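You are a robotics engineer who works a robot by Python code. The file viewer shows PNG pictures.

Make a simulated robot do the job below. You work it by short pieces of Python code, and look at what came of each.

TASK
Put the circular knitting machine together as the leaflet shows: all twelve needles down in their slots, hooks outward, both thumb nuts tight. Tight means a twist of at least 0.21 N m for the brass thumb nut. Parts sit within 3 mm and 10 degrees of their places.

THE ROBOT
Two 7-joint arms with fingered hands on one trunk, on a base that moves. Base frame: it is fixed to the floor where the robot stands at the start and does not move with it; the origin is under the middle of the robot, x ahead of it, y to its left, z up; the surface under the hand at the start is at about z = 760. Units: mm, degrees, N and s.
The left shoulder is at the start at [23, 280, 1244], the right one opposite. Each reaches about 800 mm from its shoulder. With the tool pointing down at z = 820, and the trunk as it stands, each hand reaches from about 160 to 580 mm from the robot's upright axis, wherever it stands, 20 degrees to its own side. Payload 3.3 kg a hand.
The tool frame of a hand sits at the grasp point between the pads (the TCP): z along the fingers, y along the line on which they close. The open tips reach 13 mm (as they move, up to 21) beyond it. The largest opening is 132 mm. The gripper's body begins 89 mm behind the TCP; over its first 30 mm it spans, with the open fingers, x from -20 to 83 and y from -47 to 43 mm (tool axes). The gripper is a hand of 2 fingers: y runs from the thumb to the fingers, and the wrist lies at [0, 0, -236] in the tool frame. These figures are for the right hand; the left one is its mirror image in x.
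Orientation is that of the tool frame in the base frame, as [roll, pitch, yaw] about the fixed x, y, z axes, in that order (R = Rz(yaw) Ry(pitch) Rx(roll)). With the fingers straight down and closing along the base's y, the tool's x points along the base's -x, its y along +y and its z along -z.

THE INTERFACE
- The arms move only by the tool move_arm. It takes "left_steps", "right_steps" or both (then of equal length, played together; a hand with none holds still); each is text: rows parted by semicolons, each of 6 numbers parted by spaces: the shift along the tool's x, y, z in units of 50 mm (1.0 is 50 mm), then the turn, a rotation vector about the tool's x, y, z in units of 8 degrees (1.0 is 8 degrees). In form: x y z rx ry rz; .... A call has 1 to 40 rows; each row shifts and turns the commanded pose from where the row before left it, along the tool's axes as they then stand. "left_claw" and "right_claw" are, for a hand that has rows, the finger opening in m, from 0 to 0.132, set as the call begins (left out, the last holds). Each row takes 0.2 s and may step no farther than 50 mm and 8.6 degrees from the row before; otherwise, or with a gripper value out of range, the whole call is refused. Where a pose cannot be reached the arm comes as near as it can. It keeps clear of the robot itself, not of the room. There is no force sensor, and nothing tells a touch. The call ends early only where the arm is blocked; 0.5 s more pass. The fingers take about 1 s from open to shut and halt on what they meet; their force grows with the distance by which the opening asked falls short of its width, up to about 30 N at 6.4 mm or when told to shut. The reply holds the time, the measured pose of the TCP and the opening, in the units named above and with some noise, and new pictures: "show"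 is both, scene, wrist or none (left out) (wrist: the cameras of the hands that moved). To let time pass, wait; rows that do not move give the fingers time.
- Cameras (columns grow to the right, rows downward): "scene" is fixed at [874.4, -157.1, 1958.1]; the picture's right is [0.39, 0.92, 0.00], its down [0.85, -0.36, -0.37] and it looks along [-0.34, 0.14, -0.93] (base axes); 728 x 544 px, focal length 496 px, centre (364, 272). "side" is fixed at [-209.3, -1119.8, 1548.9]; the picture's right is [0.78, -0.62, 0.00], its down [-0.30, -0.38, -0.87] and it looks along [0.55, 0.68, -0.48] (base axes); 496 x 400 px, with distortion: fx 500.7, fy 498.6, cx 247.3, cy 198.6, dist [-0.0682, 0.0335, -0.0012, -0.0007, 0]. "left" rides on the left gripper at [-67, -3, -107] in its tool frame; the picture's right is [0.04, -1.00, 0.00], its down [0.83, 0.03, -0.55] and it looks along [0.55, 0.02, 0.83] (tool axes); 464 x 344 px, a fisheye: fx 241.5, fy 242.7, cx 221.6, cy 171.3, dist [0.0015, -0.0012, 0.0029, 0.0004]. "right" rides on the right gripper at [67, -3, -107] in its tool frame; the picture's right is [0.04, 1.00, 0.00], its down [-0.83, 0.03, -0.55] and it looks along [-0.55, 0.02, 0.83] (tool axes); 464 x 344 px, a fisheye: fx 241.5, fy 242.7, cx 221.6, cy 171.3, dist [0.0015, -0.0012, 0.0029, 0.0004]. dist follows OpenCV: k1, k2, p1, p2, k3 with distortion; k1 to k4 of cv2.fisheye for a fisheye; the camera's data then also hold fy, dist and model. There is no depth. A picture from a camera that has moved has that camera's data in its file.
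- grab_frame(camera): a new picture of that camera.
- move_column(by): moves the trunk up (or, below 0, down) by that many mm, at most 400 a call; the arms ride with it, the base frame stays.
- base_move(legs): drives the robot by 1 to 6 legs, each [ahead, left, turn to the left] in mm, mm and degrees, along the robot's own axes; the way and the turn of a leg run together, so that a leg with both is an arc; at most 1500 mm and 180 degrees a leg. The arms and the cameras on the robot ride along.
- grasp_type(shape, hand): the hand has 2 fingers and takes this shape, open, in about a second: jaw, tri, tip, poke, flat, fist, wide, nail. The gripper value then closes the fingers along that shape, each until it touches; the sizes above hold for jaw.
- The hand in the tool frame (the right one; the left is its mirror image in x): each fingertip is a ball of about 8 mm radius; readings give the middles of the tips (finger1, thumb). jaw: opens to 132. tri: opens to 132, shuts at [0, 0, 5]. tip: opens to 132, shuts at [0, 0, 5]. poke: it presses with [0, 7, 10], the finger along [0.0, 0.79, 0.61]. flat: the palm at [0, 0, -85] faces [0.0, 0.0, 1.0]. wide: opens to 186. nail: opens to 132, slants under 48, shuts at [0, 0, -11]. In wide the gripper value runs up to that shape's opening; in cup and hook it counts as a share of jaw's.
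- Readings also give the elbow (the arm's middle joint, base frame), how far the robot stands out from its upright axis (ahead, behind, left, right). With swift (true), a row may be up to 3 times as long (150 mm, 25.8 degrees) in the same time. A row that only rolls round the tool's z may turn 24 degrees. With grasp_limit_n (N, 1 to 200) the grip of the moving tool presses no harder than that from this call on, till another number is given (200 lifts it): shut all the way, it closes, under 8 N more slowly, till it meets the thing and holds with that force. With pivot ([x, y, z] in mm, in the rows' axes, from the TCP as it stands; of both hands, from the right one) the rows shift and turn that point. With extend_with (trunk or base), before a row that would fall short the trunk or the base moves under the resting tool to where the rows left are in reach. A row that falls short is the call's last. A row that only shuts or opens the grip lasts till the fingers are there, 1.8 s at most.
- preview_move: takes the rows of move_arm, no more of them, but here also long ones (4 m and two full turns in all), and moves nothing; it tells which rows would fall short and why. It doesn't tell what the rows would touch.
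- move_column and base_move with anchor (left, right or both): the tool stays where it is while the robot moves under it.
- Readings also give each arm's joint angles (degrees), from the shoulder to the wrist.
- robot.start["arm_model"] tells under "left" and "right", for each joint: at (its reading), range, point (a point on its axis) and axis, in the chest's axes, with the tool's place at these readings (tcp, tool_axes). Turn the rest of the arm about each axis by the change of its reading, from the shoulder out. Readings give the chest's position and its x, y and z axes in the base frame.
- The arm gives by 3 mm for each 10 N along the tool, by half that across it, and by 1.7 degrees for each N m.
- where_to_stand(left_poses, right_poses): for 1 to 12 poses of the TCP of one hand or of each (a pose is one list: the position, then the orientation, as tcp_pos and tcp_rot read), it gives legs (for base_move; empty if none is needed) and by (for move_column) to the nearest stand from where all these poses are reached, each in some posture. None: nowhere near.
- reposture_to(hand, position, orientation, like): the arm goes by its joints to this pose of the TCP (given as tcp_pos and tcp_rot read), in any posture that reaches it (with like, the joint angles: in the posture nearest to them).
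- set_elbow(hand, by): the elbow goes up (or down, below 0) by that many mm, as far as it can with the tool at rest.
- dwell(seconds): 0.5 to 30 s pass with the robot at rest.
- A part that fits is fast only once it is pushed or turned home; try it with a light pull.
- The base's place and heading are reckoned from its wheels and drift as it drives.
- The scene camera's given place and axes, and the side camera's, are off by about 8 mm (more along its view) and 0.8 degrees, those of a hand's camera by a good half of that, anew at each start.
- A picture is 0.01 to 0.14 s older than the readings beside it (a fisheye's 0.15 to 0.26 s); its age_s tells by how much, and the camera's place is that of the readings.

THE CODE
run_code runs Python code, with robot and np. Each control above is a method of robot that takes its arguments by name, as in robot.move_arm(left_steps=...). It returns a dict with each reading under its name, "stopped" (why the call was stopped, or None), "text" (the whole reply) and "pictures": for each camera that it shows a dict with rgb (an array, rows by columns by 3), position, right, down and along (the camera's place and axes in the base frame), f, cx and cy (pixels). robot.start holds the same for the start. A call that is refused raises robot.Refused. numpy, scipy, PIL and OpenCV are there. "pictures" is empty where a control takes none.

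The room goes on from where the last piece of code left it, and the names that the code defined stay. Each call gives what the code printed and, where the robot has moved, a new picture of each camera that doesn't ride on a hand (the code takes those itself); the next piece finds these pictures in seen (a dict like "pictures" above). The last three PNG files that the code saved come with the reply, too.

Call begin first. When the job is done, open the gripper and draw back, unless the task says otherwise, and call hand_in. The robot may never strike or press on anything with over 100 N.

Request:
begin()

```text
The code runs in /workdir/runs/start0.
clock: 0.0
left_tcp_pos: [346.3, 11.0, 1117.6]
left_tcp_rot: [180.0, 0.0, 180.0]
left_opening: 131.8
left_shape: jaw
left_fingertips: [[0.1, 73.4, 4.1], [-0.1, -75.2, 5.2]]
left_joint angles: [127.8, -9.5, -98.3, 77.9, -83.8, 38.5, -93.1]
left_elbow: [249.4, 204.0, 1411.5]
right_tcp_pos: [420.5, -378.8, 1086.8]
right_tcp_rot: [180.0, -0.1, 180.0]
right_opening: 131.7
right_shape: jaw
right_fingertips: [[0.3, 74.0, 5.9], [-0.4, -73.9, 5.4]]
right_joint angles: [123.0, -15.8, 108.5, 85.7, 83.7, 31.2, 113.4]
right_elbow: [272.1, -227.7, 1388.6]
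trunk travel left (down, up): [-525.0, 236.0]
robot x, y, heading: [-0.1, 0.2, -0.0]
stands out: [468.0, 280.0, 339.0, 464.0]
chest position: [8.1, -1.2, 1242.6]
chest axes: [[0.9998, 0.0, -0.0185], [0.0, 1.0, 0.0012], [0.0185, -0.0012, 0.9998]]
at 0 s; pictures: scene, side
```

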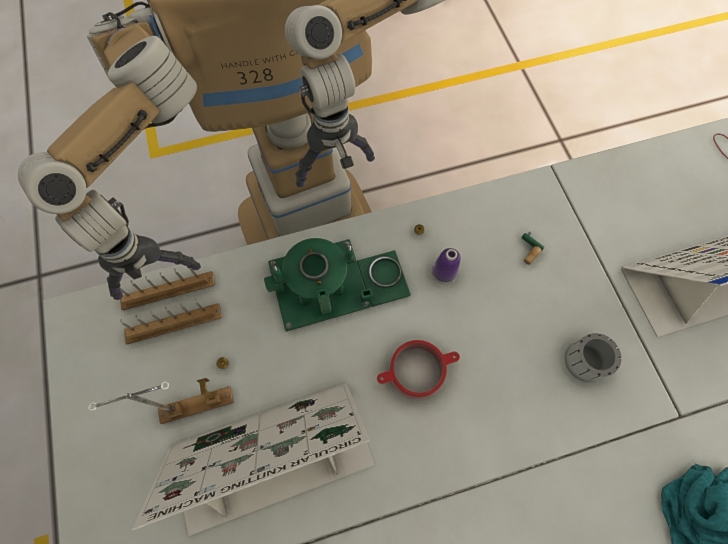

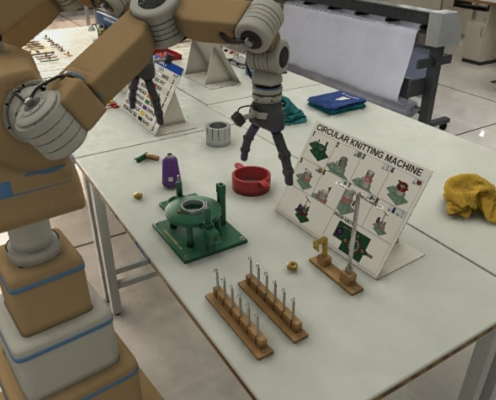

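```python
from PIL import Image
import cv2, json
print(robot.start.keys())
print(robot.start['arm_model'])
for c in ['left','right','scene']:
    r=robot.grab_frame(camera=c)
    p=r['pictures'][c]
    print(c,{k:v for k,v in p.items() if k!='rgb'})
    Image.fromarray(p['rgb']).resize((p['rgb'].shape[1]*2,p['rgb'].shape[0]*2),Image.LANCZOS).save(c+'.png')
print(r.keys())
```

```text
dict_keys(['stopped', 'text', 'clock', 'left_tcp_pos', 'left_tcp_rot', 'left_opening', 'left_shape', 'left_fingertips', 'left_joint angles', 'left_elbow', 'right_tcp_pos', 'right_tcp_rot', 'right_opening', 'right_shape', 'right_fingertips', 'right_joint angles', 'right_elbow', 'trunk travel left (down, up)', 'robot x, y, heading', 'stands out', 'chest position', 'chest axes', 'pictures', 'arm_model'])
{'left': {'at': [127.81, -9.51, -98.27, 77.92, -83.76, 38.5, -93.11], 'range': [[-66.0, 170.0], [-23.0, 147.0], [-147.0, 147.0], [2.0, 144.0], [-84.0, 84.0], [-115.0, 115.0], [-172.0, 172.0]], 'point': [[15.1, 215.6, 0.7], [15.1, 281.7, 0.6], [83.0, 267.3, 53.7], [240.2, 206.1, 171.6], [286.3, 11.5, 173.6], [331.5, 13.8, 119.2], [332.7, 13.7, 64.2]], 'axis': [[0.0, -1.0, 0.0012], [-0.6162, 0.0009, 0.7876], [-0.7768, 0.1645, -0.6079], [0.6285, 0.1409, -0.765], [-0.768, -0.0435, -0.639], [-0.0543, 0.9985, -0.0027], [-0.0213, 0.0015, 0.9998]], 'slides': [False, False, False, False, False, False, False], 'tcp': [336.5, 13.5, -117.1], 'tool_axes': [[-0.9998, -0.0001, -0.0213], [0.0, 1.0, -0.0015], [0.0213, -0.0015, -0.9998]]}, 'right': {'at': [123.03, -15.79, 108.5, 85.72, 83.75, 31.25, 113.4], 'range': [[-66.0, 170.0], [-23.0, 147.0], [-147.0, 147.0], [2.0, 144.0], [-84.0, 84.0], [-115.0, 115.0], [-172.0, 172.0]], 'point': [[15.1, -212.7, 1.2], [15.1, -278.8, 1.2], [85.4, -254.9, 47.3], [260.5, -225.2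, 151.3], [371.2, -391.8, 150.0], [406.2, -377.2, 90.2], [407.3, -377.2, 35.2]], 'axis': [[0.0, -1.0, 0.0012], [0.5484, -0.001, -0.8362], [0.8047, 0.2727, 0.5274], [0.4478, 0.3044, -0.8407], [0.7734, 0.34, 0.535], [-0.3973, 0.9177, -0.009], [0.0212, -0.0006, -0.9998]], 'slides': [False, False, False, False, False, False, False], 'tcp': [411.2, -377.4, -146.1], 'tool_axes': [[-0.9998, -0.0003, -0.0212], [-0.0002, 1.0, -0.0006], [0.0212, -0.0006, -0.9998]]}}
left {'position': array([ 412.7,    7.5, 1225.7]), 'right': array([-0.0405, -0.9992, -0.001 ]), 'down': array([-0.8324,  0.0333,  0.5531]), 'along': array([-0.5527,  0.0231, -0.8331]), 'f': 241.5, 'cx': 221.6, 'cy': 171.3, 'fy': 242.7, 'dist': array([ 0.0015, -0.0012,  0.0029,  0.0004]), 'model': 'fisheye', 'age_s': 0.229}
right {'position': array([ 353.1, -383.1, 1192.5]), 'right': array([-0.041 ,  0.9992,  0.0011]), 'down': array([0.833 , 0.0336, 0.5524]), 'along': array([ 0.5518,  0.0236, -0.8336]), 'f': 241.5, 'cx': 221.6, 'cy': 171.3, 'fy': 242.7, 'dist': array([ 0.0015, -0.0012,  0.0029,  0.0004]), 'model': 'fisheye', 'age_s': 0.222}
scene {'position': array([ 874.4, -157.1, 1958.1]), 'right': array([0.3874, 0.9219, 0.    ]), 'down': array([ 0.855 , -0.3593, -0.374 ]), 'along': array([-0.3448,  0.1449, -0.9274]), 'f': 495.7, 'cx': 364.0, 'cy': 272.0, 'age_s': 0.119}
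dict_keys(['stopped', 'text', 'taken', 'pictures'])
at 0 s; pictures: left.png, right.png, scene.png
```

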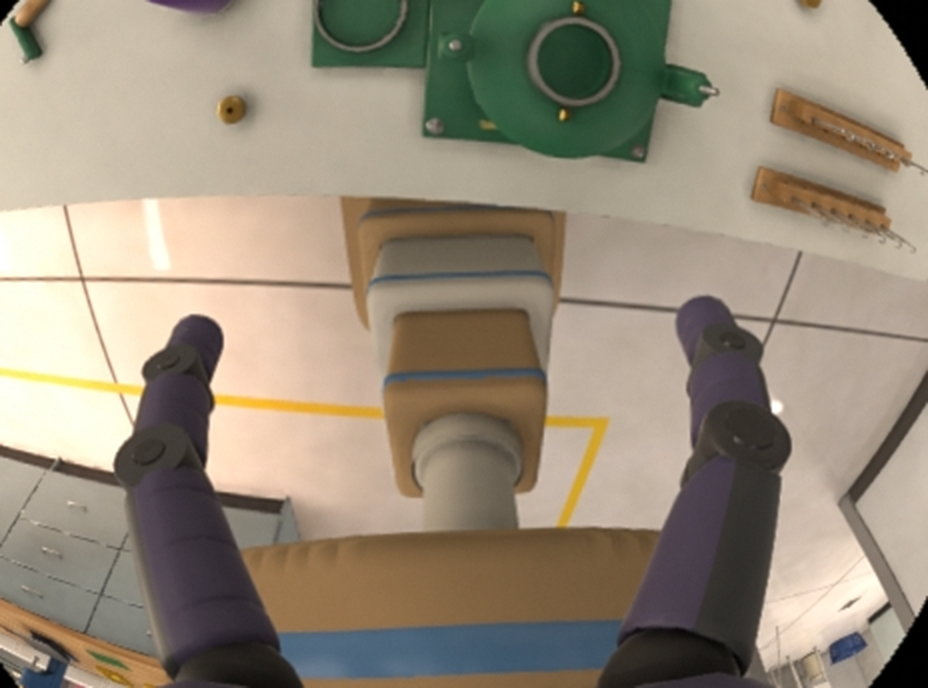

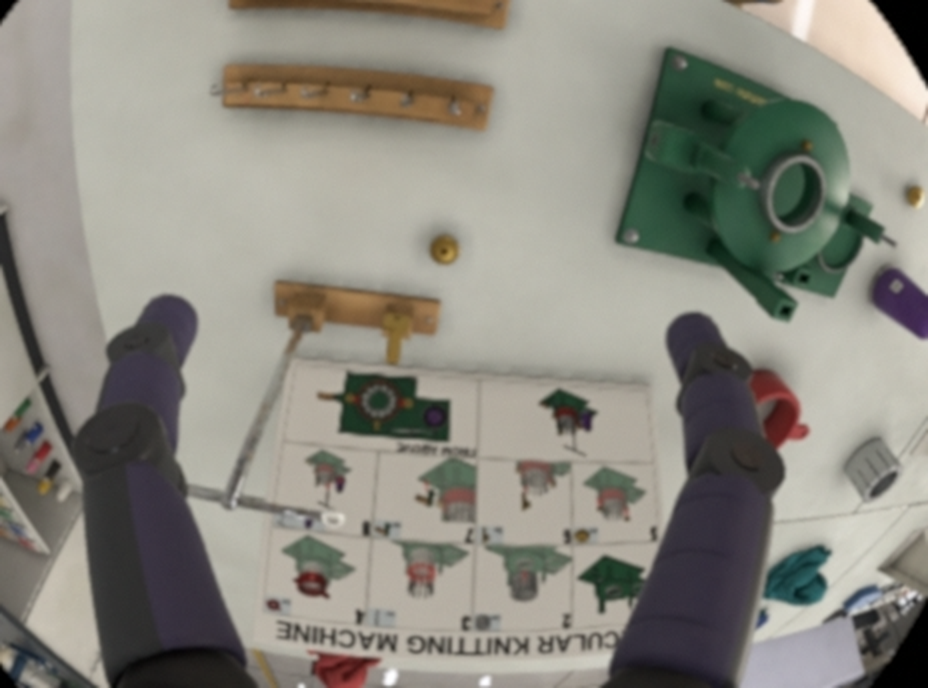

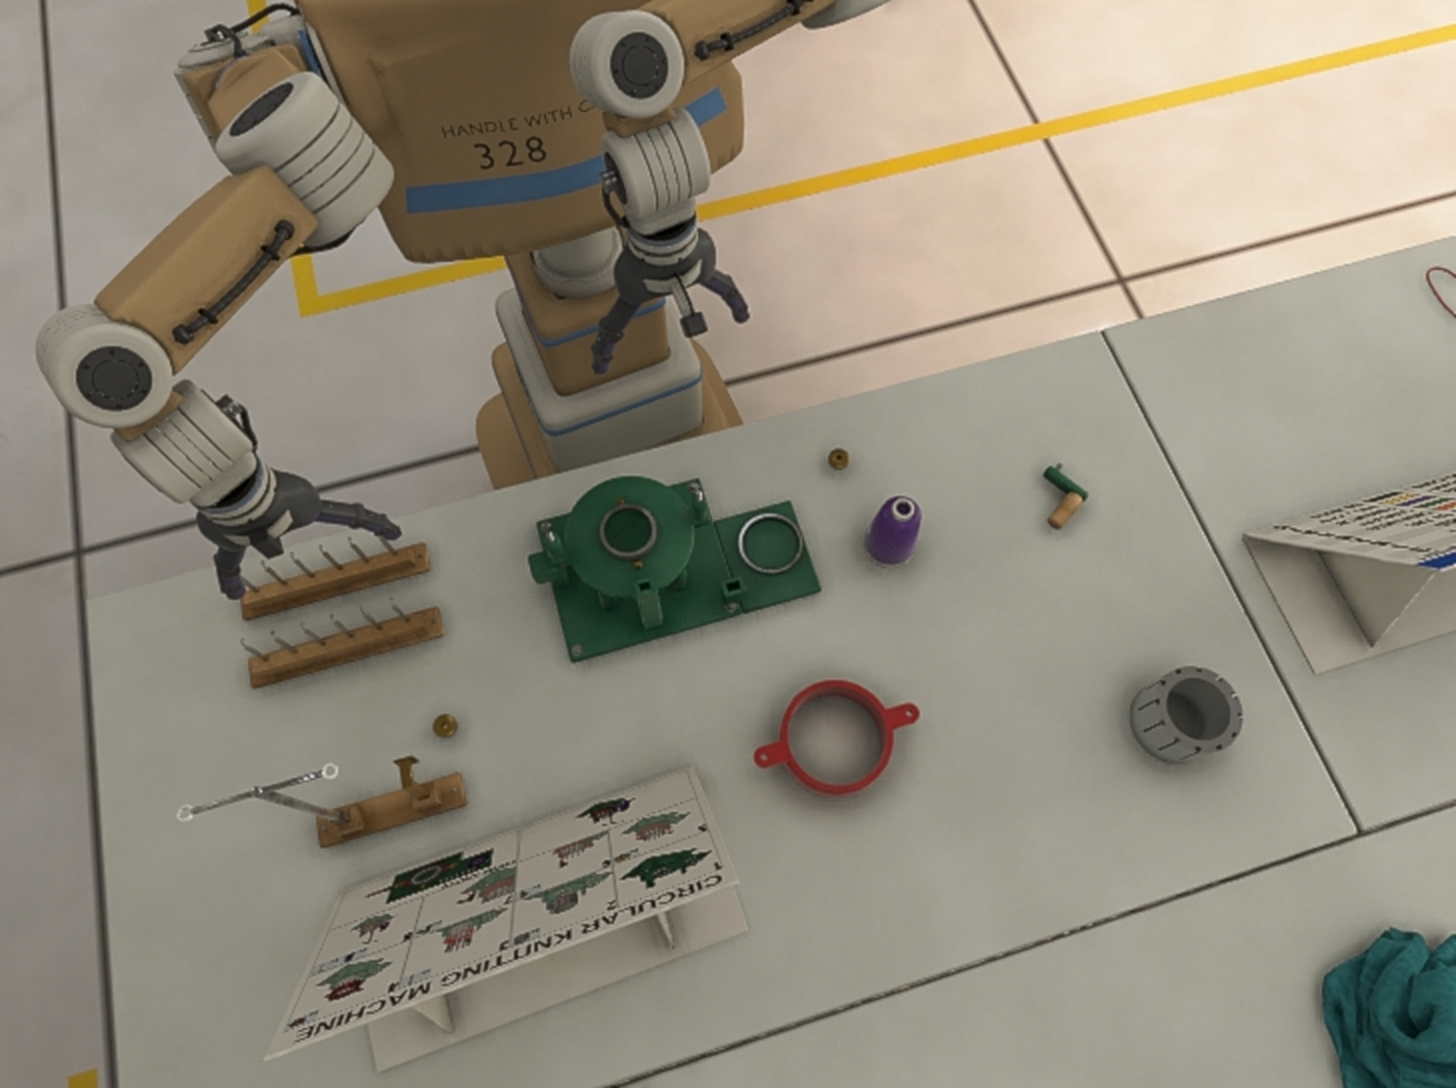

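```python
from scipy.spatial.transform import Rotation as Rot
np.set_printoptions(precision=2,suppress=True,linewidth=150)
def ray(p,u,v):
    f=p['f']; fy=p.get('fy',f)
    K=np.array([[f,0,p['cx']],[0,fy,p['cy']],[0,0,1.]])
    pt=np.array([[[u,v]]],float)
    if p.get('model')=='fisheye':
        x=(u-p['cx'])/f; y=(v-p['cy'])/fy
        td=np.hypot(x,y); k=p['dist']; t=td
        for i in range(10):
            t=td/(1+k[0]*t**2+k[1]*t**4+k[2]*t**6+k[3]*t**8)
        s=np.sin(t)/td if td>1e-9 else 1
        d=np.array([x*s,y*s,np.cos(t)])
    elif 'dist' in p:
        x,y=cv2.undistortPoints(pt,K,np.array(p['dist']))[0,0]; d=np.array([x,y,1])
    else:
        d=np.array([(u-p['cx'])/f,(v-p['cy'])/f,1])
    w=d[0]*p['right']+d[1]*p['down']+d[2]*p['along']
    return np.array(p['position'],float),w/np.linalg.norm(w)
def proj(p,X):
    X=np.atleast_2d(np.array(X,float))-p['position']
    x=X@p['right'];y=X@p['down'];z=X@p['along']
    f=p['f']; fy=p.get('fy',f)
    if p.get('model')=='fisheye':
        r=np.hypot(x,y)+1e-12; t=np.arctan2(r,z);k=p['dist']
        td=t*(1+k[0]*t**2+k[1]*t**4+k[2]*t**6+k[3]*t**8)
        return np.c_[p['cx']+f*td*x/r,p['cy']+fy*td*y/r]
    x=x/z;y=y/z
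    if 'dist' in p:
        k1,k2,p1,p2,k3=p['dist'];r2=x*x+y*y;s=1+k1*r2+k2*r2**2+k3*r2**3
        x,y=x*s+2*p1*x*y+p2*(r2+2*x*x),y*s+p1*(r2+2*y*y)+2*p2*x*y
    return np.c_[p['cx']+f*x,p['cy']+fy*y]
def onz(p,u,v,z):
    o,d=ray(p,u,v); return o+d*(z-o[2])/d[2]
def tri(obs):
    A=np.zeros((3,3));b=np.zeros(3)
    for p,u,v in obs:
        o,d=ray(p,u,v);M=np.eye(3)-np.outer(d,d);A+=M;b+=M@o
    X=np.linalg.solve(A,b)
    return X,[proj(p,X)[0]-[u,v] for p,u,v in obs]
sc=robot.start['pictures']['scene']
for n,(u,v,z) in dict(machine=(314,265,830),cone=(446,270,770),nut1=(419,230,770),nut2=(222,363,770),crank=(533,247,770),ring=(418,369,780),cyl=(594,355,790),rack1a=(122,305,770),rack1b=(215,278,770),rack2a=(125,337,770),rack2b=(220,311,770),standa=(159,416,770),standb=(232,395,770),leafBL=(345,383,760),leafBR=(171,444,760),edge1=(44,299,760),edge2=(551,165,760)).items():
    print(n,onz(sc,u,v,z))
print(robot.start['text'])
```

```text
machine [390.   -87.39 830.  ]
cone [509.76 226.39 770.  ]
nut1 [377.97 211.16 770.  ]
nut2 [ 517.97 -377.95  770.  ]
crank [539.83 467.1  770.  ]
ring [715.11  48.97 780.  ]
cyl [848.57 447.57 790.  ]
rack1a [ 279.28 -567.68  770.  ]
rack1b [ 299.56 -331.2   770.  ]
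rack2a [ 364.   -578.96  770.  ]
rack2b [ 390.05 -344.82  770.  ]
standa [ 580.1  -547.84  770.  ]
standb [ 599.79 -378.07  770.  ]
leafBL [ 675.11 -122.61  760.  ]
leafBR [ 648.91 -540.96  760.  ]
edge1 [ 181.26 -750.99  760.  ]
edge2 [332.13 649.83 760.  ]
clock: 0.0
left_tcp_pos: [346.3, 11.0, 1117.6]
left_tcp_rot: [180.0, 0.0, 180.0]
left_opening: 131.8
left_shape: jaw
left_fingertips: [[0.1, 73.4, 4.1], [-0.1, -75.2, 5.2]]
left_joint angles: [127.8, -9.5, -98.3, 77.9, -83.8, 38.5, -93.1]
left_elbow: [249.4, 204.0, 1411.5]
right_tcp_pos: [420.5, -378.8, 1086.8]
right_tcp_rot: [180.0, -0.1, 180.0]
right_opening: 131.7
right_shape: jaw
right_fingertips: [[0.3, 74.0, 5.9], [-0.4, -73.9, 5.4]]
right_joint angles: [123.0, -15.8, 108.5, 85.7, 83.7, 31.2, 113.4]
right_elbow: [272.1, -227.7, 1388.6]
trunk travel left (down, up): [-525.0, 236.0]
robot x, y, heading: [-0.1, 0.2, -0.0]
stands out: [468.0, 280.0, 339.0, 464.0]
chest position: [8.1, -1.2, 1242.6]
chest axes: [[0.9998, 0.0, -0.0185], [0.0, 1.0, 0.0012], [0.0185, -0.0012, 0.9998]]
at 0 s; pictures: none, as the robot has not moved
```

```python
sd=robot.start['pictures']['side']
Image.fromarray(sd['rgb']).resize((496*3,400*3),Image.LANCZOS).save('side.png')
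print(tri([(sc,369,441),(sd,315,122)]))
print(tri([(sc,132,529),(sd,432,170)]))
print(tri([(sc,345,383),(sd,277,210)]))
print(tri([(sc,171,444),(sd,376,279)]))
print(tri([(sc,129,396),(sd,358,193)]))
print(tri([(sc,222,363),(sd,293,265)]))
print(tri([(sc,419,230),(sd,138,196)]))
print(tri([(sc,314,265),(sd,193,205)]))
print(tri([(sc,451,254),(sd,169,156)]))

def RPY(r): return Rot.from_euler('xyz',r,degrees=True).as_matrix()
def toRPY(R): return Rot.from_matrix(R).as_euler('xyz',degrees=True)
def Rz(a): return Rot.from_euler('z',a,degrees=True).as_matrix()
def Ry(a): return Rot.from_euler('y',a,degrees=True).as_matrix()
def Rx(a): return Rot.from_euler('x',a,degrees=True).as_matrix()
def down(yaw): return RPY([180,0,yaw])
last=dict(robot.start)
cmd={h:[np.array(last[h+'_tcp_pos'],float),RPY(last[h+'_tcp_rot'])] for h in ['left','right']}
def meas(h,r=None):
    r=r or last
    return np.array(r[h+'_tcp_pos'],float),RPY(r[h+'_tcp_rot'])
def sync(h):
    cmd[h]=list(meas(h))
def upd(r):
    for k,v in r.items():
        if k!='pictures': last[k]=v
    return r
def mkrows(p0,R0,wps,step=40,astep=7.5):
    rows=[];p=p0.copy();R=R0.copy()
    for wp in wps:
        p1=np.array(wp[0],float) if wp[0] is not None else p.copy(); R1=wp[1] if wp[1] is not None else R.copy()
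        st=wp[2] if len(wp)>2 else step
        rv=Rot.from_matrix(R.T@R1).as_rotvec()
        ang=np.degrees(np.linalg.norm(rv))
        n=int(max(1,np.ceil(np.linalg.norm(p1-p)/st-1e-6),np.ceil(ang/astep-1e-6)))
        dp=(p1-p)/n; dR=Rot.from_rotvec(rv/n).as_matrix()
        for i in range(n):
            rows.append(np.r_[R.T@dp/50,np.degrees(rv/n)/8]); p=p+dp; R=R@dR
    return rows,p,R
def fmt(rows): return '; '.join(' '.join('%.5f'%x for x in r) for r in rows)
def rep(h):
    p,R=meas(h)
    e=p-cmd[h][0]; ea=np.degrees(Rot.from_matrix(R@cmd[h][1].T).as_rotvec())
    print(h,'pos',p,'rot',np.array(last[h+'_tcp_rot']),'err',e,'aerr',ea,'open',last[h+'_opening'],'q',np.array(last[h+'_joint angles']).round(0),'t',last['clock'])
def path(h,wps,claw=None,step=40,astep=7.5,show=None,quiet=False,pad=0,**kw):
    rows,p,R=mkrows(cmd[h][0],cmd[h][1],wps,step,astep)
    rows+= [np.zeros(6)]*pad
    while rows:
        ch,rows=rows[:40],rows[40:]
        a={h+'_steps':fmt(ch)}
        if claw is not None: a[h+'_claw']=claw/1000
        if show and not rows: a['show']=show
        r=upd(robot.move_arm(**a,**kw))
        if r['stopped']:
            print('STOPPED',r['stopped']); print(r['text'][:600]); cmd[h]=[p,R]; rep(h); sync(h); return r
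    cmd[h]=[p,R]
    if not quiet: rep(h)
    return r
def go(h,p=None,R=None,**kw): return path(h,[(p,R)],**kw)
def rel(h,d,**kw): return go(h,cmd[h][0]+np.array(d,float),**kw)
def prev(h,wps):
    rows,p,R=mkrows(cmd[h][0],cmd[h][1],wps,40,7.5)
    if len(rows)>40: rows,p,R=mkrows(cmd[h][0],cmd[h][1],wps,200,40)
    r=robot.preview_move(**{h+'_steps':fmt(rows)}); print(r['text'][:900]); return r
def snap(c,name=None,s=2,rot=False,crop=None):
    p=robot.grab_frame(camera=c)['pictures'][c]
    if name: save(p,name,s,rot,crop)
    return p
def save(p,name,s=2,rot=False,crop=None):
    im=p['rgb'] if isinstance(p,dict) else p
    if crop: im=im[crop[1]:crop[3],crop[0]:crop[2]]
    if rot: im=im[::-1,::-1]
    Image.fromarray(np.ascontiguousarray(im)).resize((int(im.shape[1]*s),int(im.shape[0]*s)),Image.BICUBIC).save(name+'.png')
```

```text
(array([ 833.81, -132.48, 1025.32]), [array([-1.08,  2.47]), array([-1.54, -0.18])])
(array([ 808.15, -552.37, 1029.74]), [array([-1.93,  2.44]), array([-1.84,  0.24])])
(array([ 684.76, -130.7 ,  773.82]), [array([-1.86,  4.19]), array([-3.39, -0.65])])
(array([ 654.75, -543.15,  769.95]), [array([-1.89,  2.68]), array([-2.72, -0.07])])
(array([ 588.44, -509.59, 1023.31]), [array([-1.2 ,  1.63]), array([-1.56, -0.04])])
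(array([ 524.88, -379.88,  780.66]), [array([-1.13,  2.06]), array([-2.1 , -0.31])])
(array([389.6 , 201.97, 782.87]), [array([-0.77,  2.63]), array([-2.1 , -0.95])])
(array([413.02, -93.96, 872.01]), [array([-0.83,  2.37]), array([-2.09, -0.72])])
(array([519.1 , 212.81, 883.78]), [array([-1.01,  3.25]), array([-2.29, -1.03])])
at 0 s; pictures: side.png
```

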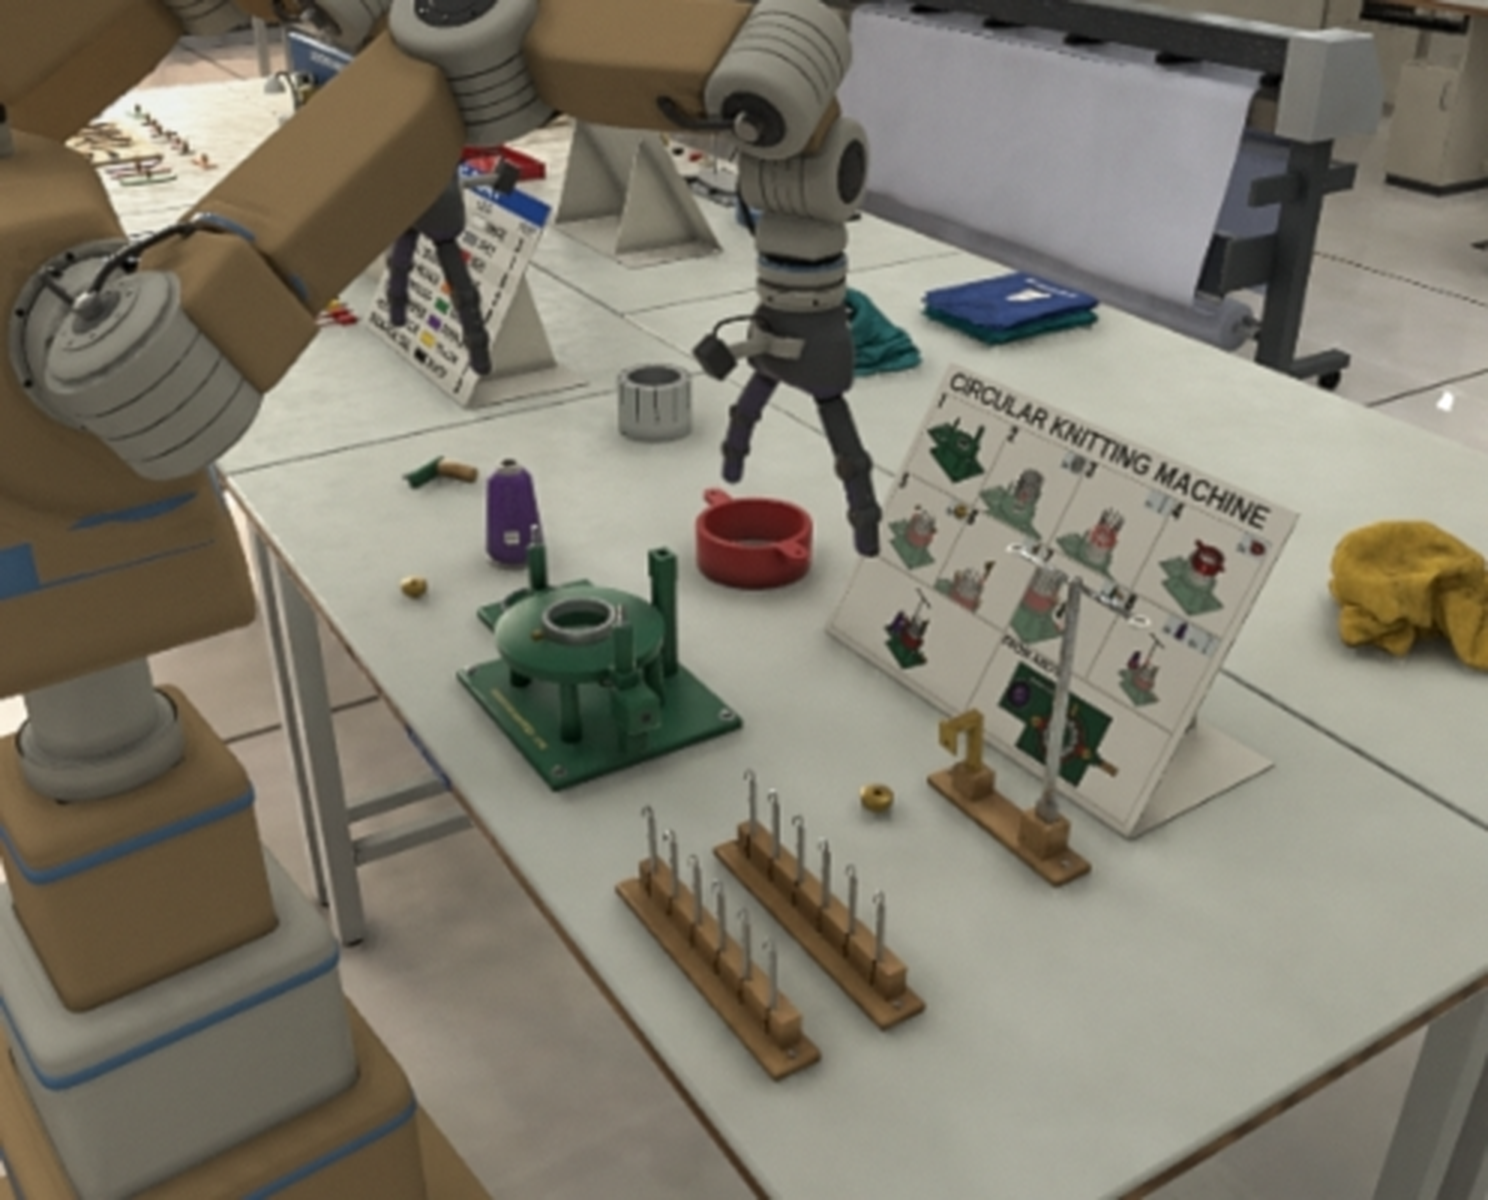

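```python
CAM={'left':np.array([-67,-3,-107.]),'right':np.array([67,-3,-107.])}
r=go('right',[330,-450,1120],down(180))
Rl=Ry(-25)@down(0)
print(Rl)
for via in (90,-90):
    prev('left',[([420,0,1120],down(via)),([480,-50,1120],down(0)),([680,-200,1000],Rl)])
print(robot.where_to_stand(left_poses=[[848,447,800,180,0,180]])['text'])
print(robot.where_to_stand(left_poses=[[715,49,790,180,0,180]])['text'])
```

```text
right pos [ 329.  -450.2 1120. ] rot [179.9  -0.1 180. ] err [-1.  -0.2  0. ] aerr [ 0.1  0.1 -0. ] open 131.7 q [138. -10. 108. 106.  68.  42.  83.] t 1.7
[[ 0.91 -0.    0.42]
 [ 0.   -1.   -0.  ]
 [ 0.42  0.   -0.91]]
left hand would fall short: row 6, 7, 8, 9, 10, 11, 13, 14, 15, 16, 17, 25, 26, 27, 28, 29, 30, 31 (row 6: the arm would meet the robot's body; short by 6.0 mm and 7.0 degrees; no clear posture reaches the last pose from here; it does with the base 212.0 mm ahead and -212.0 to the left and the trunk moved by -150.0; with extend_with the robot looks for a place from which the rows are in reach)
left fingertips at the last pose, as now bent (base frame): [[681.0, -273.0, 997.0], [681.0, -124.0, 997.0]]
left hand would fall short: row 6, 7, 8, 9, 10, 11, 12, 13, 14, 15, 16, 17, 18, 19, 20, 30, 31 (row 6: the arm would meet the robot's body; short by 6.0 mm and 7.0 degrees; no clear posture reaches the last pose from here; it does with the base 212.0 mm ahead and -212.0 to the left and the trunk moved by -150.0; with extend_with the robot looks for a place from which the rows are in reach)
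left fingertips at the last pose, as now bent (base frame): [[681.0, -273.0, 997.0], [681.0, -124.0, 997.0]]
legs: [[225.0, 300.0, 0.0], [0.0, 0.0, -30.0]]
by: -200.0
legs: [[150.0, 0.0, 0.0], [0.0, 0.0, -30.0]]
by: -200.0
at 2 s; pictures: scene, side
```

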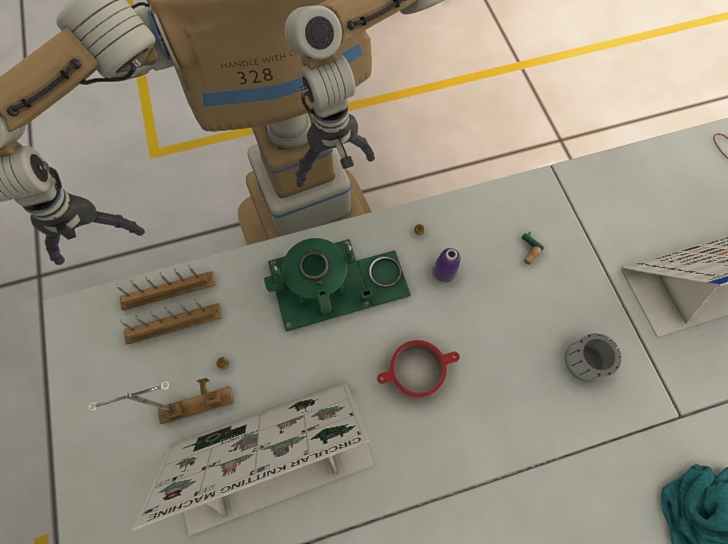

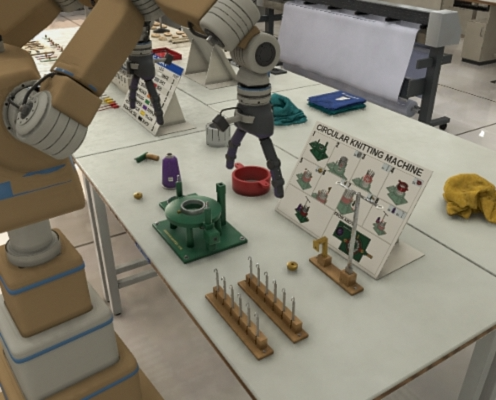

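```python
Rr=Ry(-25)@down(180)
print(Rr)
prev('right',[([450,-300,1120],down(180)),([700,-240,1020],Rr)])
prev('right',[([450,-300,1120],down(180)),([660,-240,1000],Rr)])
prev('right',[([450,-300,1120],down(180)),([650,-240,900],Rr)])
```

```text
[[-0.91  0.    0.42]
 [ 0.    1.    0.  ]
 [-0.42  0.   -0.91]]
right hand would fall short: row 11, 12 (row 11: joint 3 at its end (1 is at the shoulder); short by 30.0 mm and 2.0 degrees; no clear posture reaches the last pose from here; it does with the base 100.0 mm ahead and 0.0 to the left; it does with the tool turned by [19.0, -21.0, 9.0] degrees about the base axes; with extend_with the robot looks for a place from which the rows are in reach)
right fingertips at the last pose, as now bent (base frame): [[701.0, -165.0, 1017.0], [701.0, -313.0, 1017.0]]
every row is in reach
right fingertips at the last pose, as now bent (base frame): [[661.0, -165.0, 997.0], [661.0, -313.0, 997.0]]
every row is in reach
right fingertips at the last pose, as now bent (base frame): [[651.0, -166.0, 897.0], [651.0, -314.0, 897.0]]
at 2 s; pictures: scene, side
```

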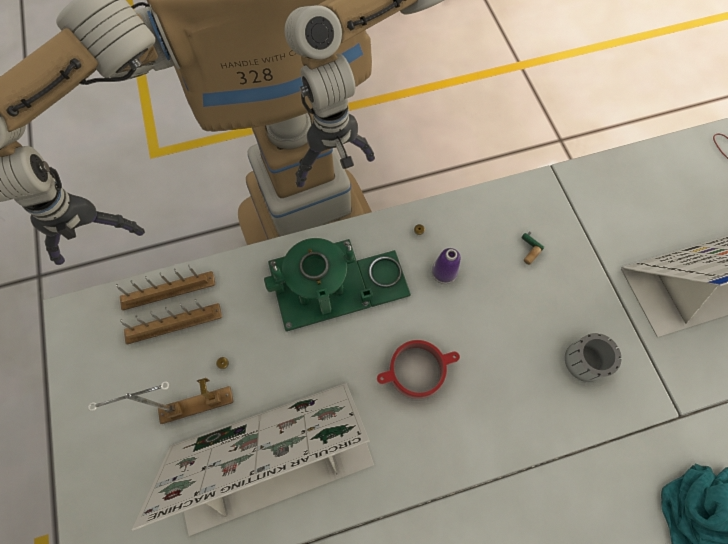

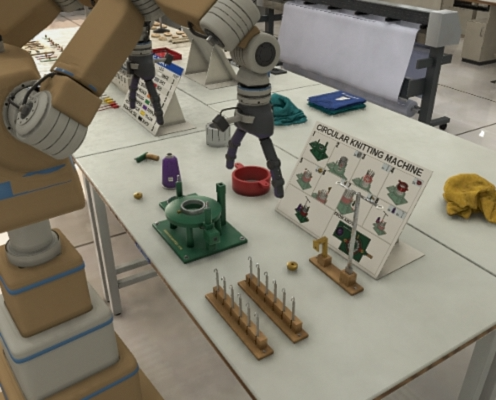

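```python
r=path('right',[([450,-300,1120],down(180)),([660,-260,990],Rr)])
robot.dwell(seconds=0.5)
p=snap('right','a',3,True)
```

```text
right pos [ 660.3 -260.8  990.3] rot [179.8  24.6 180. ] err [ 0.3 -0.8  0.3] aerr [0.18 0.4  0.08] open 131.7 q [100.  -8. 134.  28.  50.  29. 142.] t 4.7
at 5 s; pictures: scene, side, a.png
```

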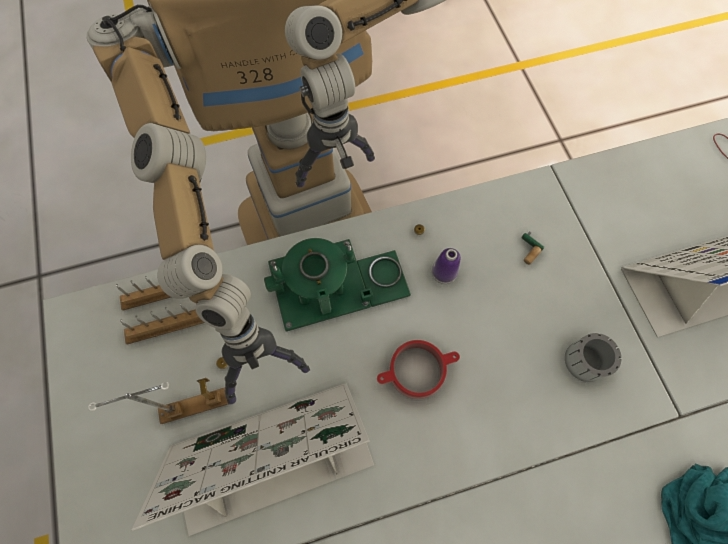

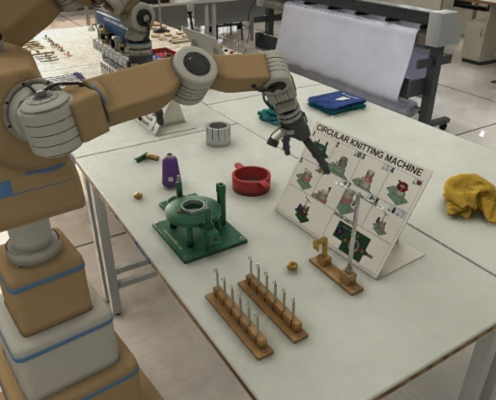

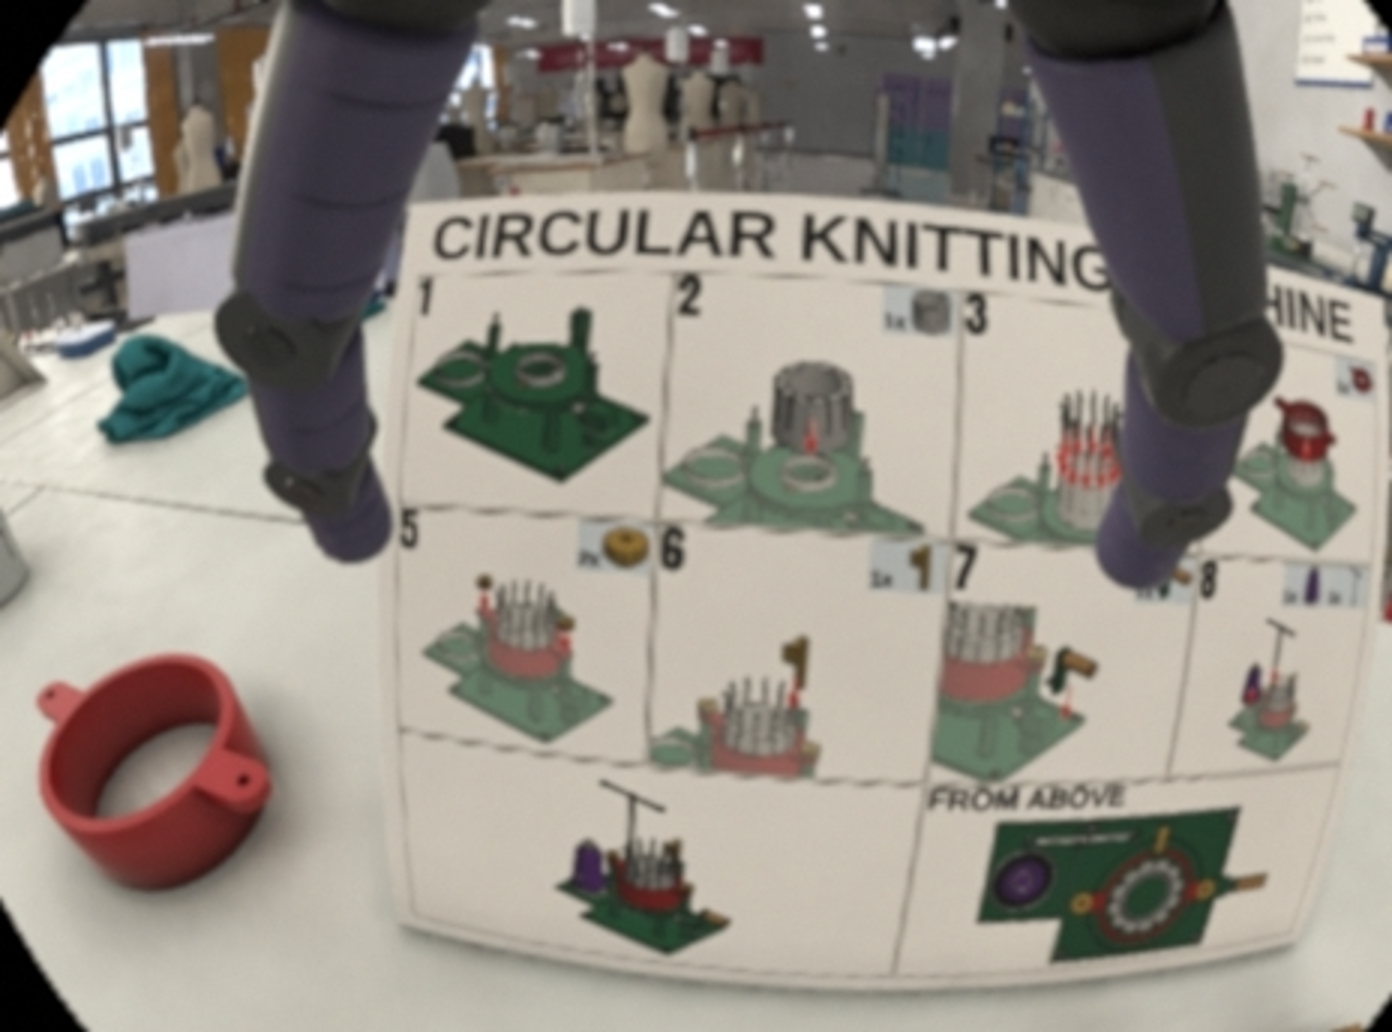

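```python
def avg(c,n=4):
    ps=[robot.grab_frame(camera=c)['pictures'][c] for i in range(n)]
    p=dict(ps[0]); p['rgb']=np.mean([q['rgb'].astype(float) for q in ps],0).round().astype(np.uint8)
    for k in ['position','right','down','along']: p[k]=np.mean([q[k] for q in ps],0)
    return p
def sharp(im,s=1.2,a=1.5):
    im=im.astype(float); b=cv2.GaussianBlur(im,(0,0),s)
    return np.clip(im+a*(im-b),0,255).astype(np.uint8)
r=go('right',[670,-350,900],Rr)
robot.dwell(seconds=0.5)
p=avg('right');save(sharp(p['rgb']),'a',3,True)
r=go('right',[645,-350,850],Rr)
robot.dwell(seconds=0.5)
p=avg('right');save(sharp(p['rgb']),'b',3,True)
```

```text
right pos [ 665.7 -320.5  930.6] rot [-179.9   25.   180. ] err [-4.3 29.5 30.6] aerr [-0.09 -0.   -0.04] open 131.7 q [ 91.   3. 146.  19.  39.  34. 128.] t 6.4
right pos [ 639.3 -319.1  880.5] rot [-180.    25.1 -179.9] err [-5.7 30.9 30.5] aerr [ 0.  -0.1  0.1] open 131.7 q [ 90.  -6. 130.  37.  42.  13. 133.] t 8.4
at 9 s; pictures: scene, side, a.png, b.png
```

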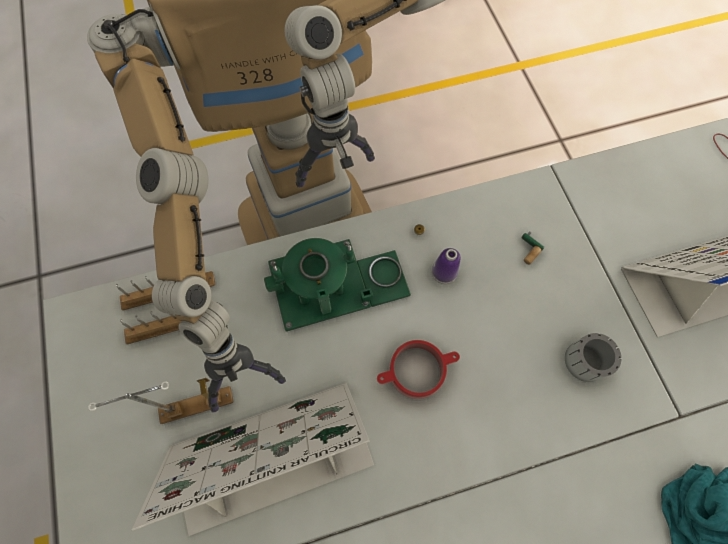

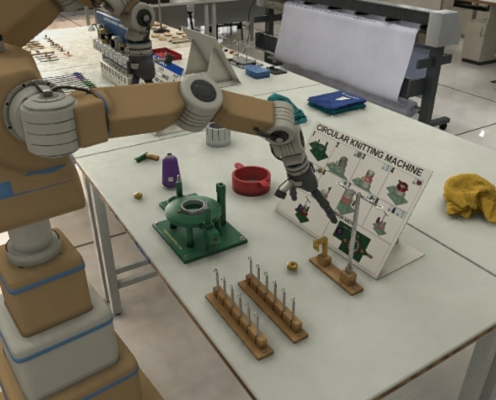

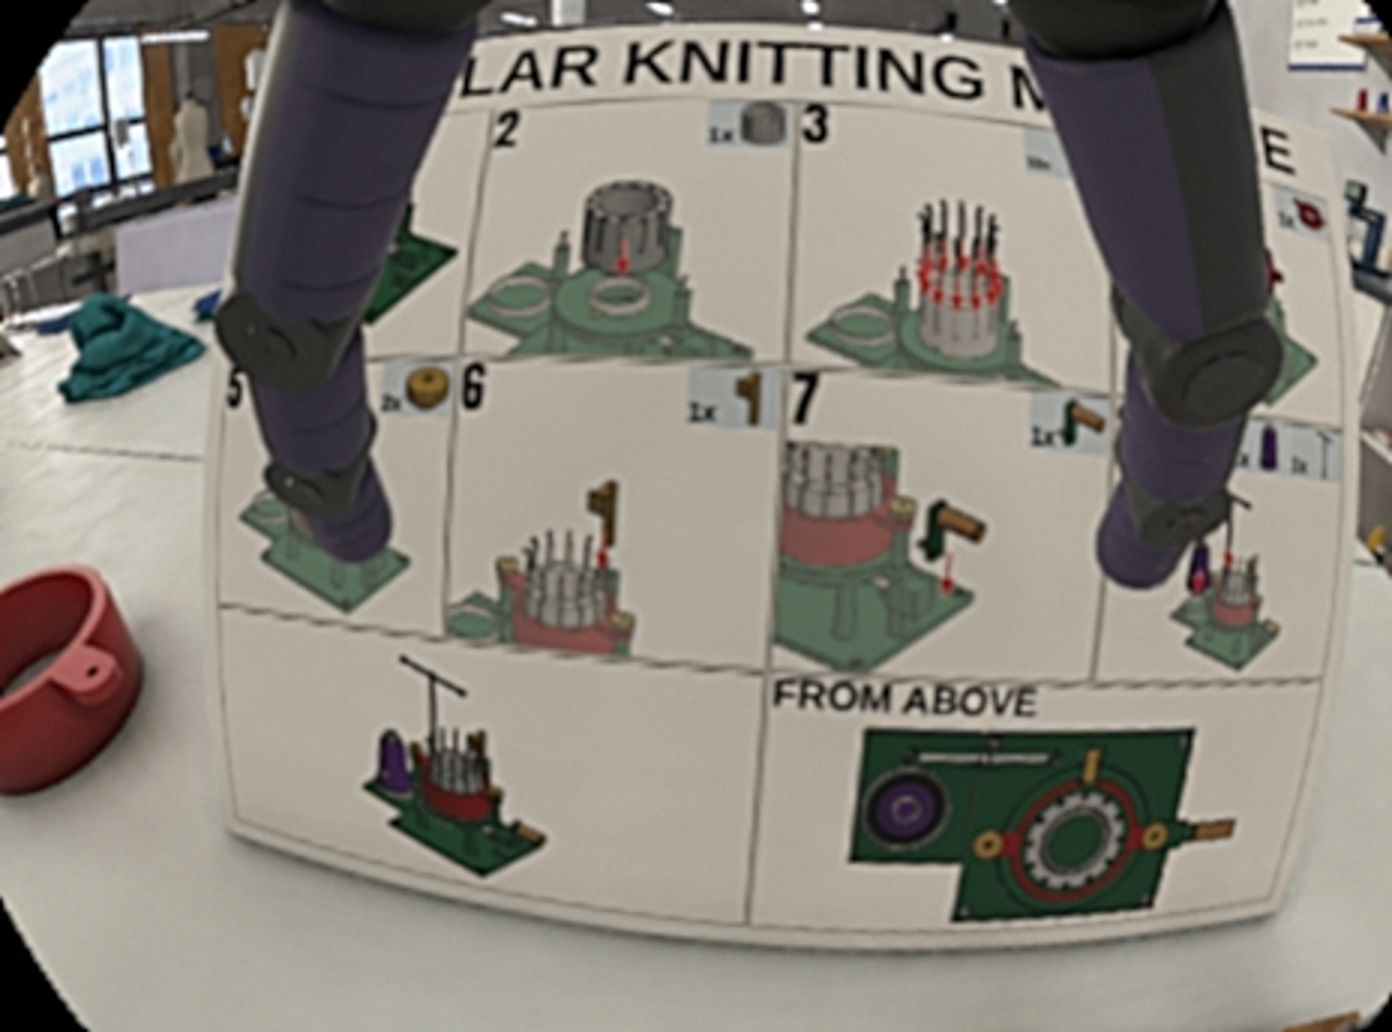

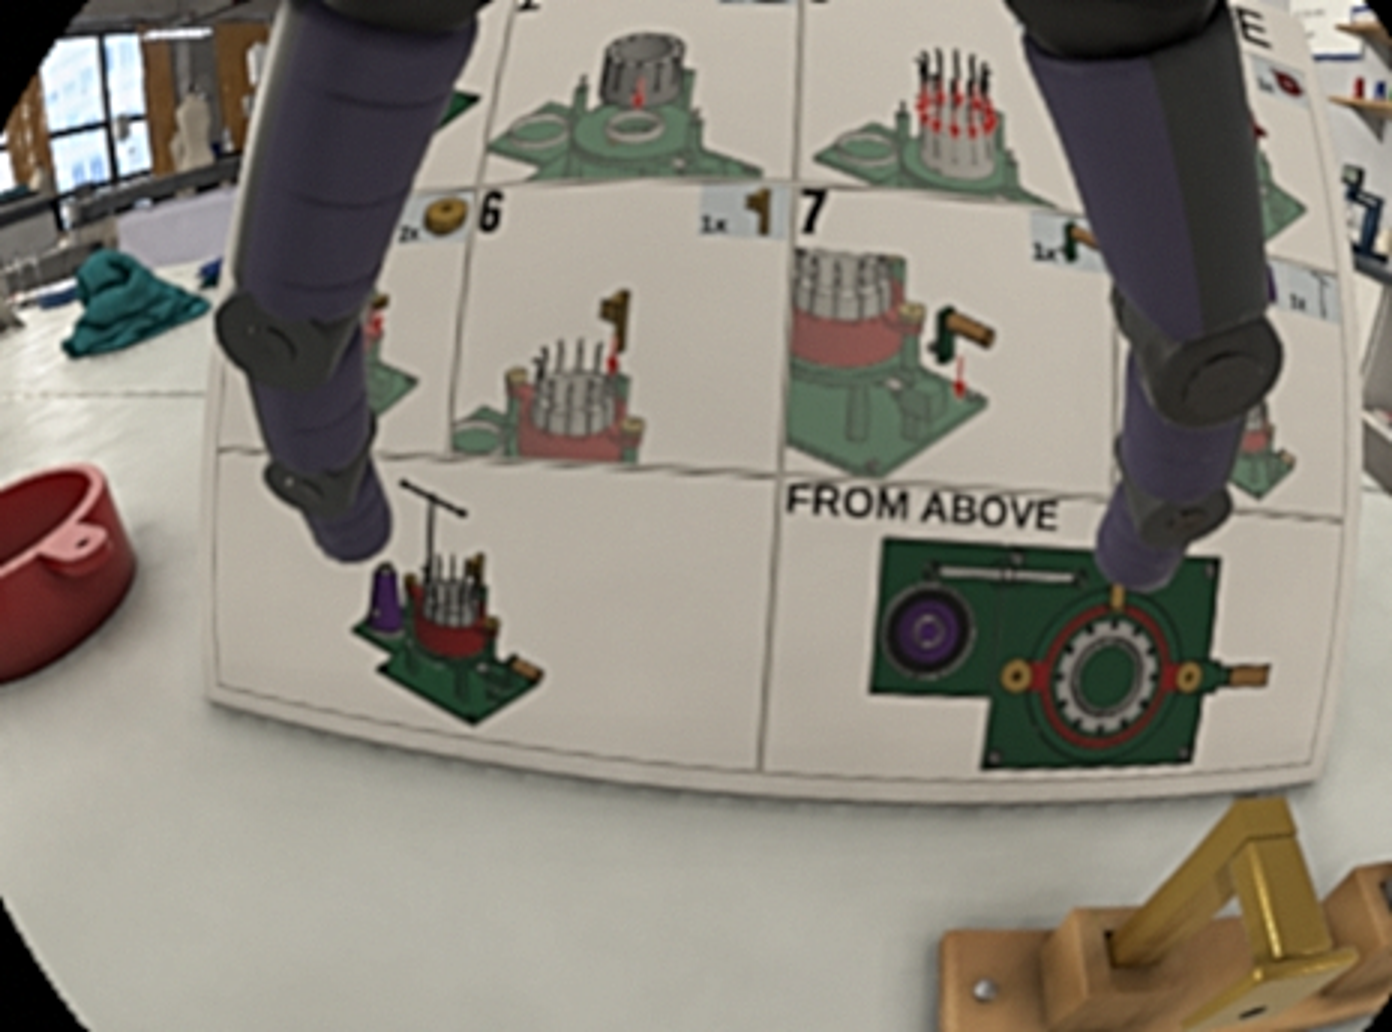

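```python
sync('right')
def path(h,wps,claw=None,step=40,astep=7.5,show=None,quiet=False,pad=0,tol=5,**kw):
    rows,p,R=mkrows(cmd[h][0],cmd[h][1],wps,step,astep)
    rows+= [np.zeros(6)]*pad
    pc,Rc=cmd[h][0].copy(),cmd[h][1].copy()
    while rows:
        ch,rows=rows[:40],rows[40:]
        a={h+'_steps':fmt(ch)}
        if claw is not None: a[h+'_claw']=claw/1000
        if show and not rows: a['show']=show
        r=upd(robot.move_arm(**a,**kw))
        for row in ch:
            pc=pc+Rc@row[:3]*50; Rc=Rc@Rot.from_rotvec(np.radians(row[3:]*8)).as_matrix()
        cmd[h]=[pc,Rc]
        pm,Rm=meas(h)
        bad=np.linalg.norm(pm-pc)>tol or np.degrees(Rot.from_matrix(Rm@Rc.T).magnitude())>4
        extra=[l for l in r['text'].split('\n') if l.split(':')[0] not in robot.start]
        if r['stopped'] or bad:
            print('PROBLEM',r['stopped'],extra); rep(h); sync(h); raise RuntimeError('move fell short')
        if extra: print(extra)
    if not quiet: rep(h)
    return r
r=go('right',[640,-300,960],Rr)
print(r['text'])
r=go('right',[600,-330,1080],down(180))
r=go('right',[420,-400,1080],down(180))
```

```text
["right joints allow a turn about the tool's z of: [50.0, -360.0]"]
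right pos [ 639.  -300.9  959.9] rot [-179.9   25.1 -179.9] err [-1.  -0.9 -0.1] aerr [-0.09 -0.1   0.06] open 131.7 q [101. -12. 128.  48.  49.  14. 134.] t 10.0
clock: 10.0
left_tcp_pos: [346.2, 11.0, 1117.6]
left_tcp_rot: [179.9, 0.0, 180.0]
left_opening: 131.8
left_shape: jaw
left_fingertips: [[0.1, 73.4, 4.1], [-0.1, -75.2, 5.2]]
left_joint angles: [127.8, -9.6, -98.3, 77.8, -83.8, 38.6, -93.1]
left_elbow: [249.7, 203.3, 1411.8]
right_tcp_pos: [639.0, -300.9, 959.9]
right_tcp_rot: [-179.9, 25.1, -179.9]
right_opening: 131.7
right_shape: jaw
right_fingertips: [[0.3, 74.0, 5.9], [-0.4, -73.9, 5.4]]
right_joint angles: [101.4, -11.6, 127.9, 47.5, 48.9, 14.3, 133.7]
right_elbow: [310.1, -244.5, 1279.7]
right joints allow a turn about the tool's z of: [50.0, -360.0]
trunk travel left (down, up): [-525.0, 236.0]
robot x, y, heading: [-0.1, 0.2, -0.0]
stands out: [654.0, 280.0, 339.0, 385.0]
chest position: [8.6, -1.4, 1243.1]
chest axes: [[0.9998, 0.0, -0.0189], [0.0, 1.0, 0.0008], [0.0189, -0.0008, 0.9998]]
PROBLEM None ['right hand out of reach, approached as far as the arm can: row 2 (row 2: joint 3 at its end (1 is at the shoulder); short by 16.0 mm and 3.0 degrees)', "right joints allow a turn about the tool's z of: [40.0, -310.0]"]
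right pos [ 625.2 -311.4 1005.8] rot [-180.    15.9  179.8] err [ 25.2  18.6 -74.2] aerr [ -0.03 -15.9   -0.2 ] open 131.7 q [103.   2. 144.  25.  55.  45. 136.] t 11.0
Traceback (most recent call last):
  File "code8", line 26, in <module>
    r=go('right',[600,-330,1080],down(180))
  File "code3", line 62, in go
    def go(h,p=None,R=None,**kw): return path(h,[(p,R)],**kw)
                                         ~~~~^^^^^^^^^^^^^^^^
  File "code8", line 20, in path
    print('PROBLEM',r['stopped'],extra); rep(h); sync(h); raise RuntimeError('move fell short')
                                                          ^^^^^^^^^^^^^^^^^^^^^^^^^^^^^^^^^^^^^
RuntimeError: move fell short
at 11 s; pictures: scene, side
```

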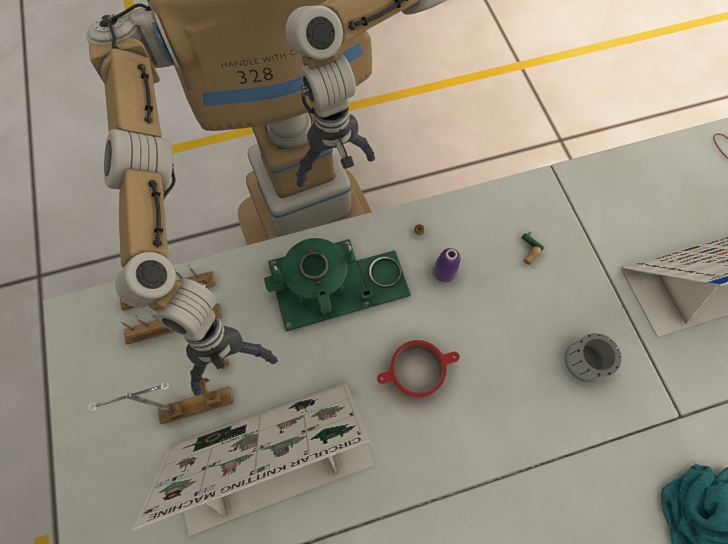

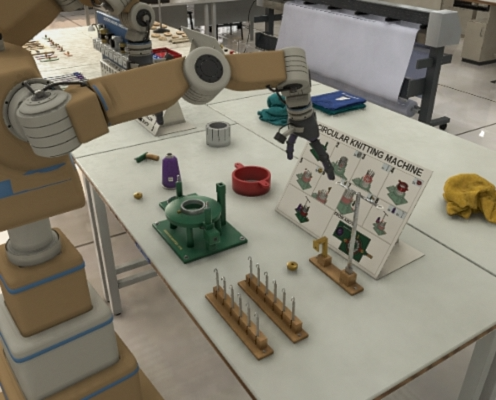

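```python
p=avg('right');save(sharp(p['rgb']),'a',3,True)
r=path('right',[([480,-300,1020],down(180)),([300,-420,1000],down(180))])
robot.dwell(seconds=0.5)
p=avg('right');save(sharp(p['rgb']),'b',3,True)
pr1=p
```

```text
PROBLEM None ["right hand out of reach, approached as far as the arm can: row 5 (row 5: the arm would meet the robot's body; short by 36.0 mm and 0.0 degrees)", "right joints allow a turn about the tool's z of: [50.0, -20.0]"]
right pos [ 479.  -301.7 1021.3] rot [-179.8    0.2 -180. ] err [179.  118.3  21.3] aerr [-0.2 -0.2 -0. ] open 131.7 q [117. -19. 124.  73.  73.  31. 129.] t 13.3
Traceback (most recent call last):
  File "code9", line 3, in <module>
    r=path('right',[([480,-300,1020],down(180)),([300,-420,1000],down(180))])
  File "code8", line 20, in path
    print('PROBLEM',r['stopped'],extra); rep(h); sync(h); raise RuntimeError('move fell short')
                                                          ^^^^^^^^^^^^^^^^^^^^^^^^^^^^^^^^^^^^^
RuntimeError: move fell short
at 13 s; pictures: scene, side, a.png
```

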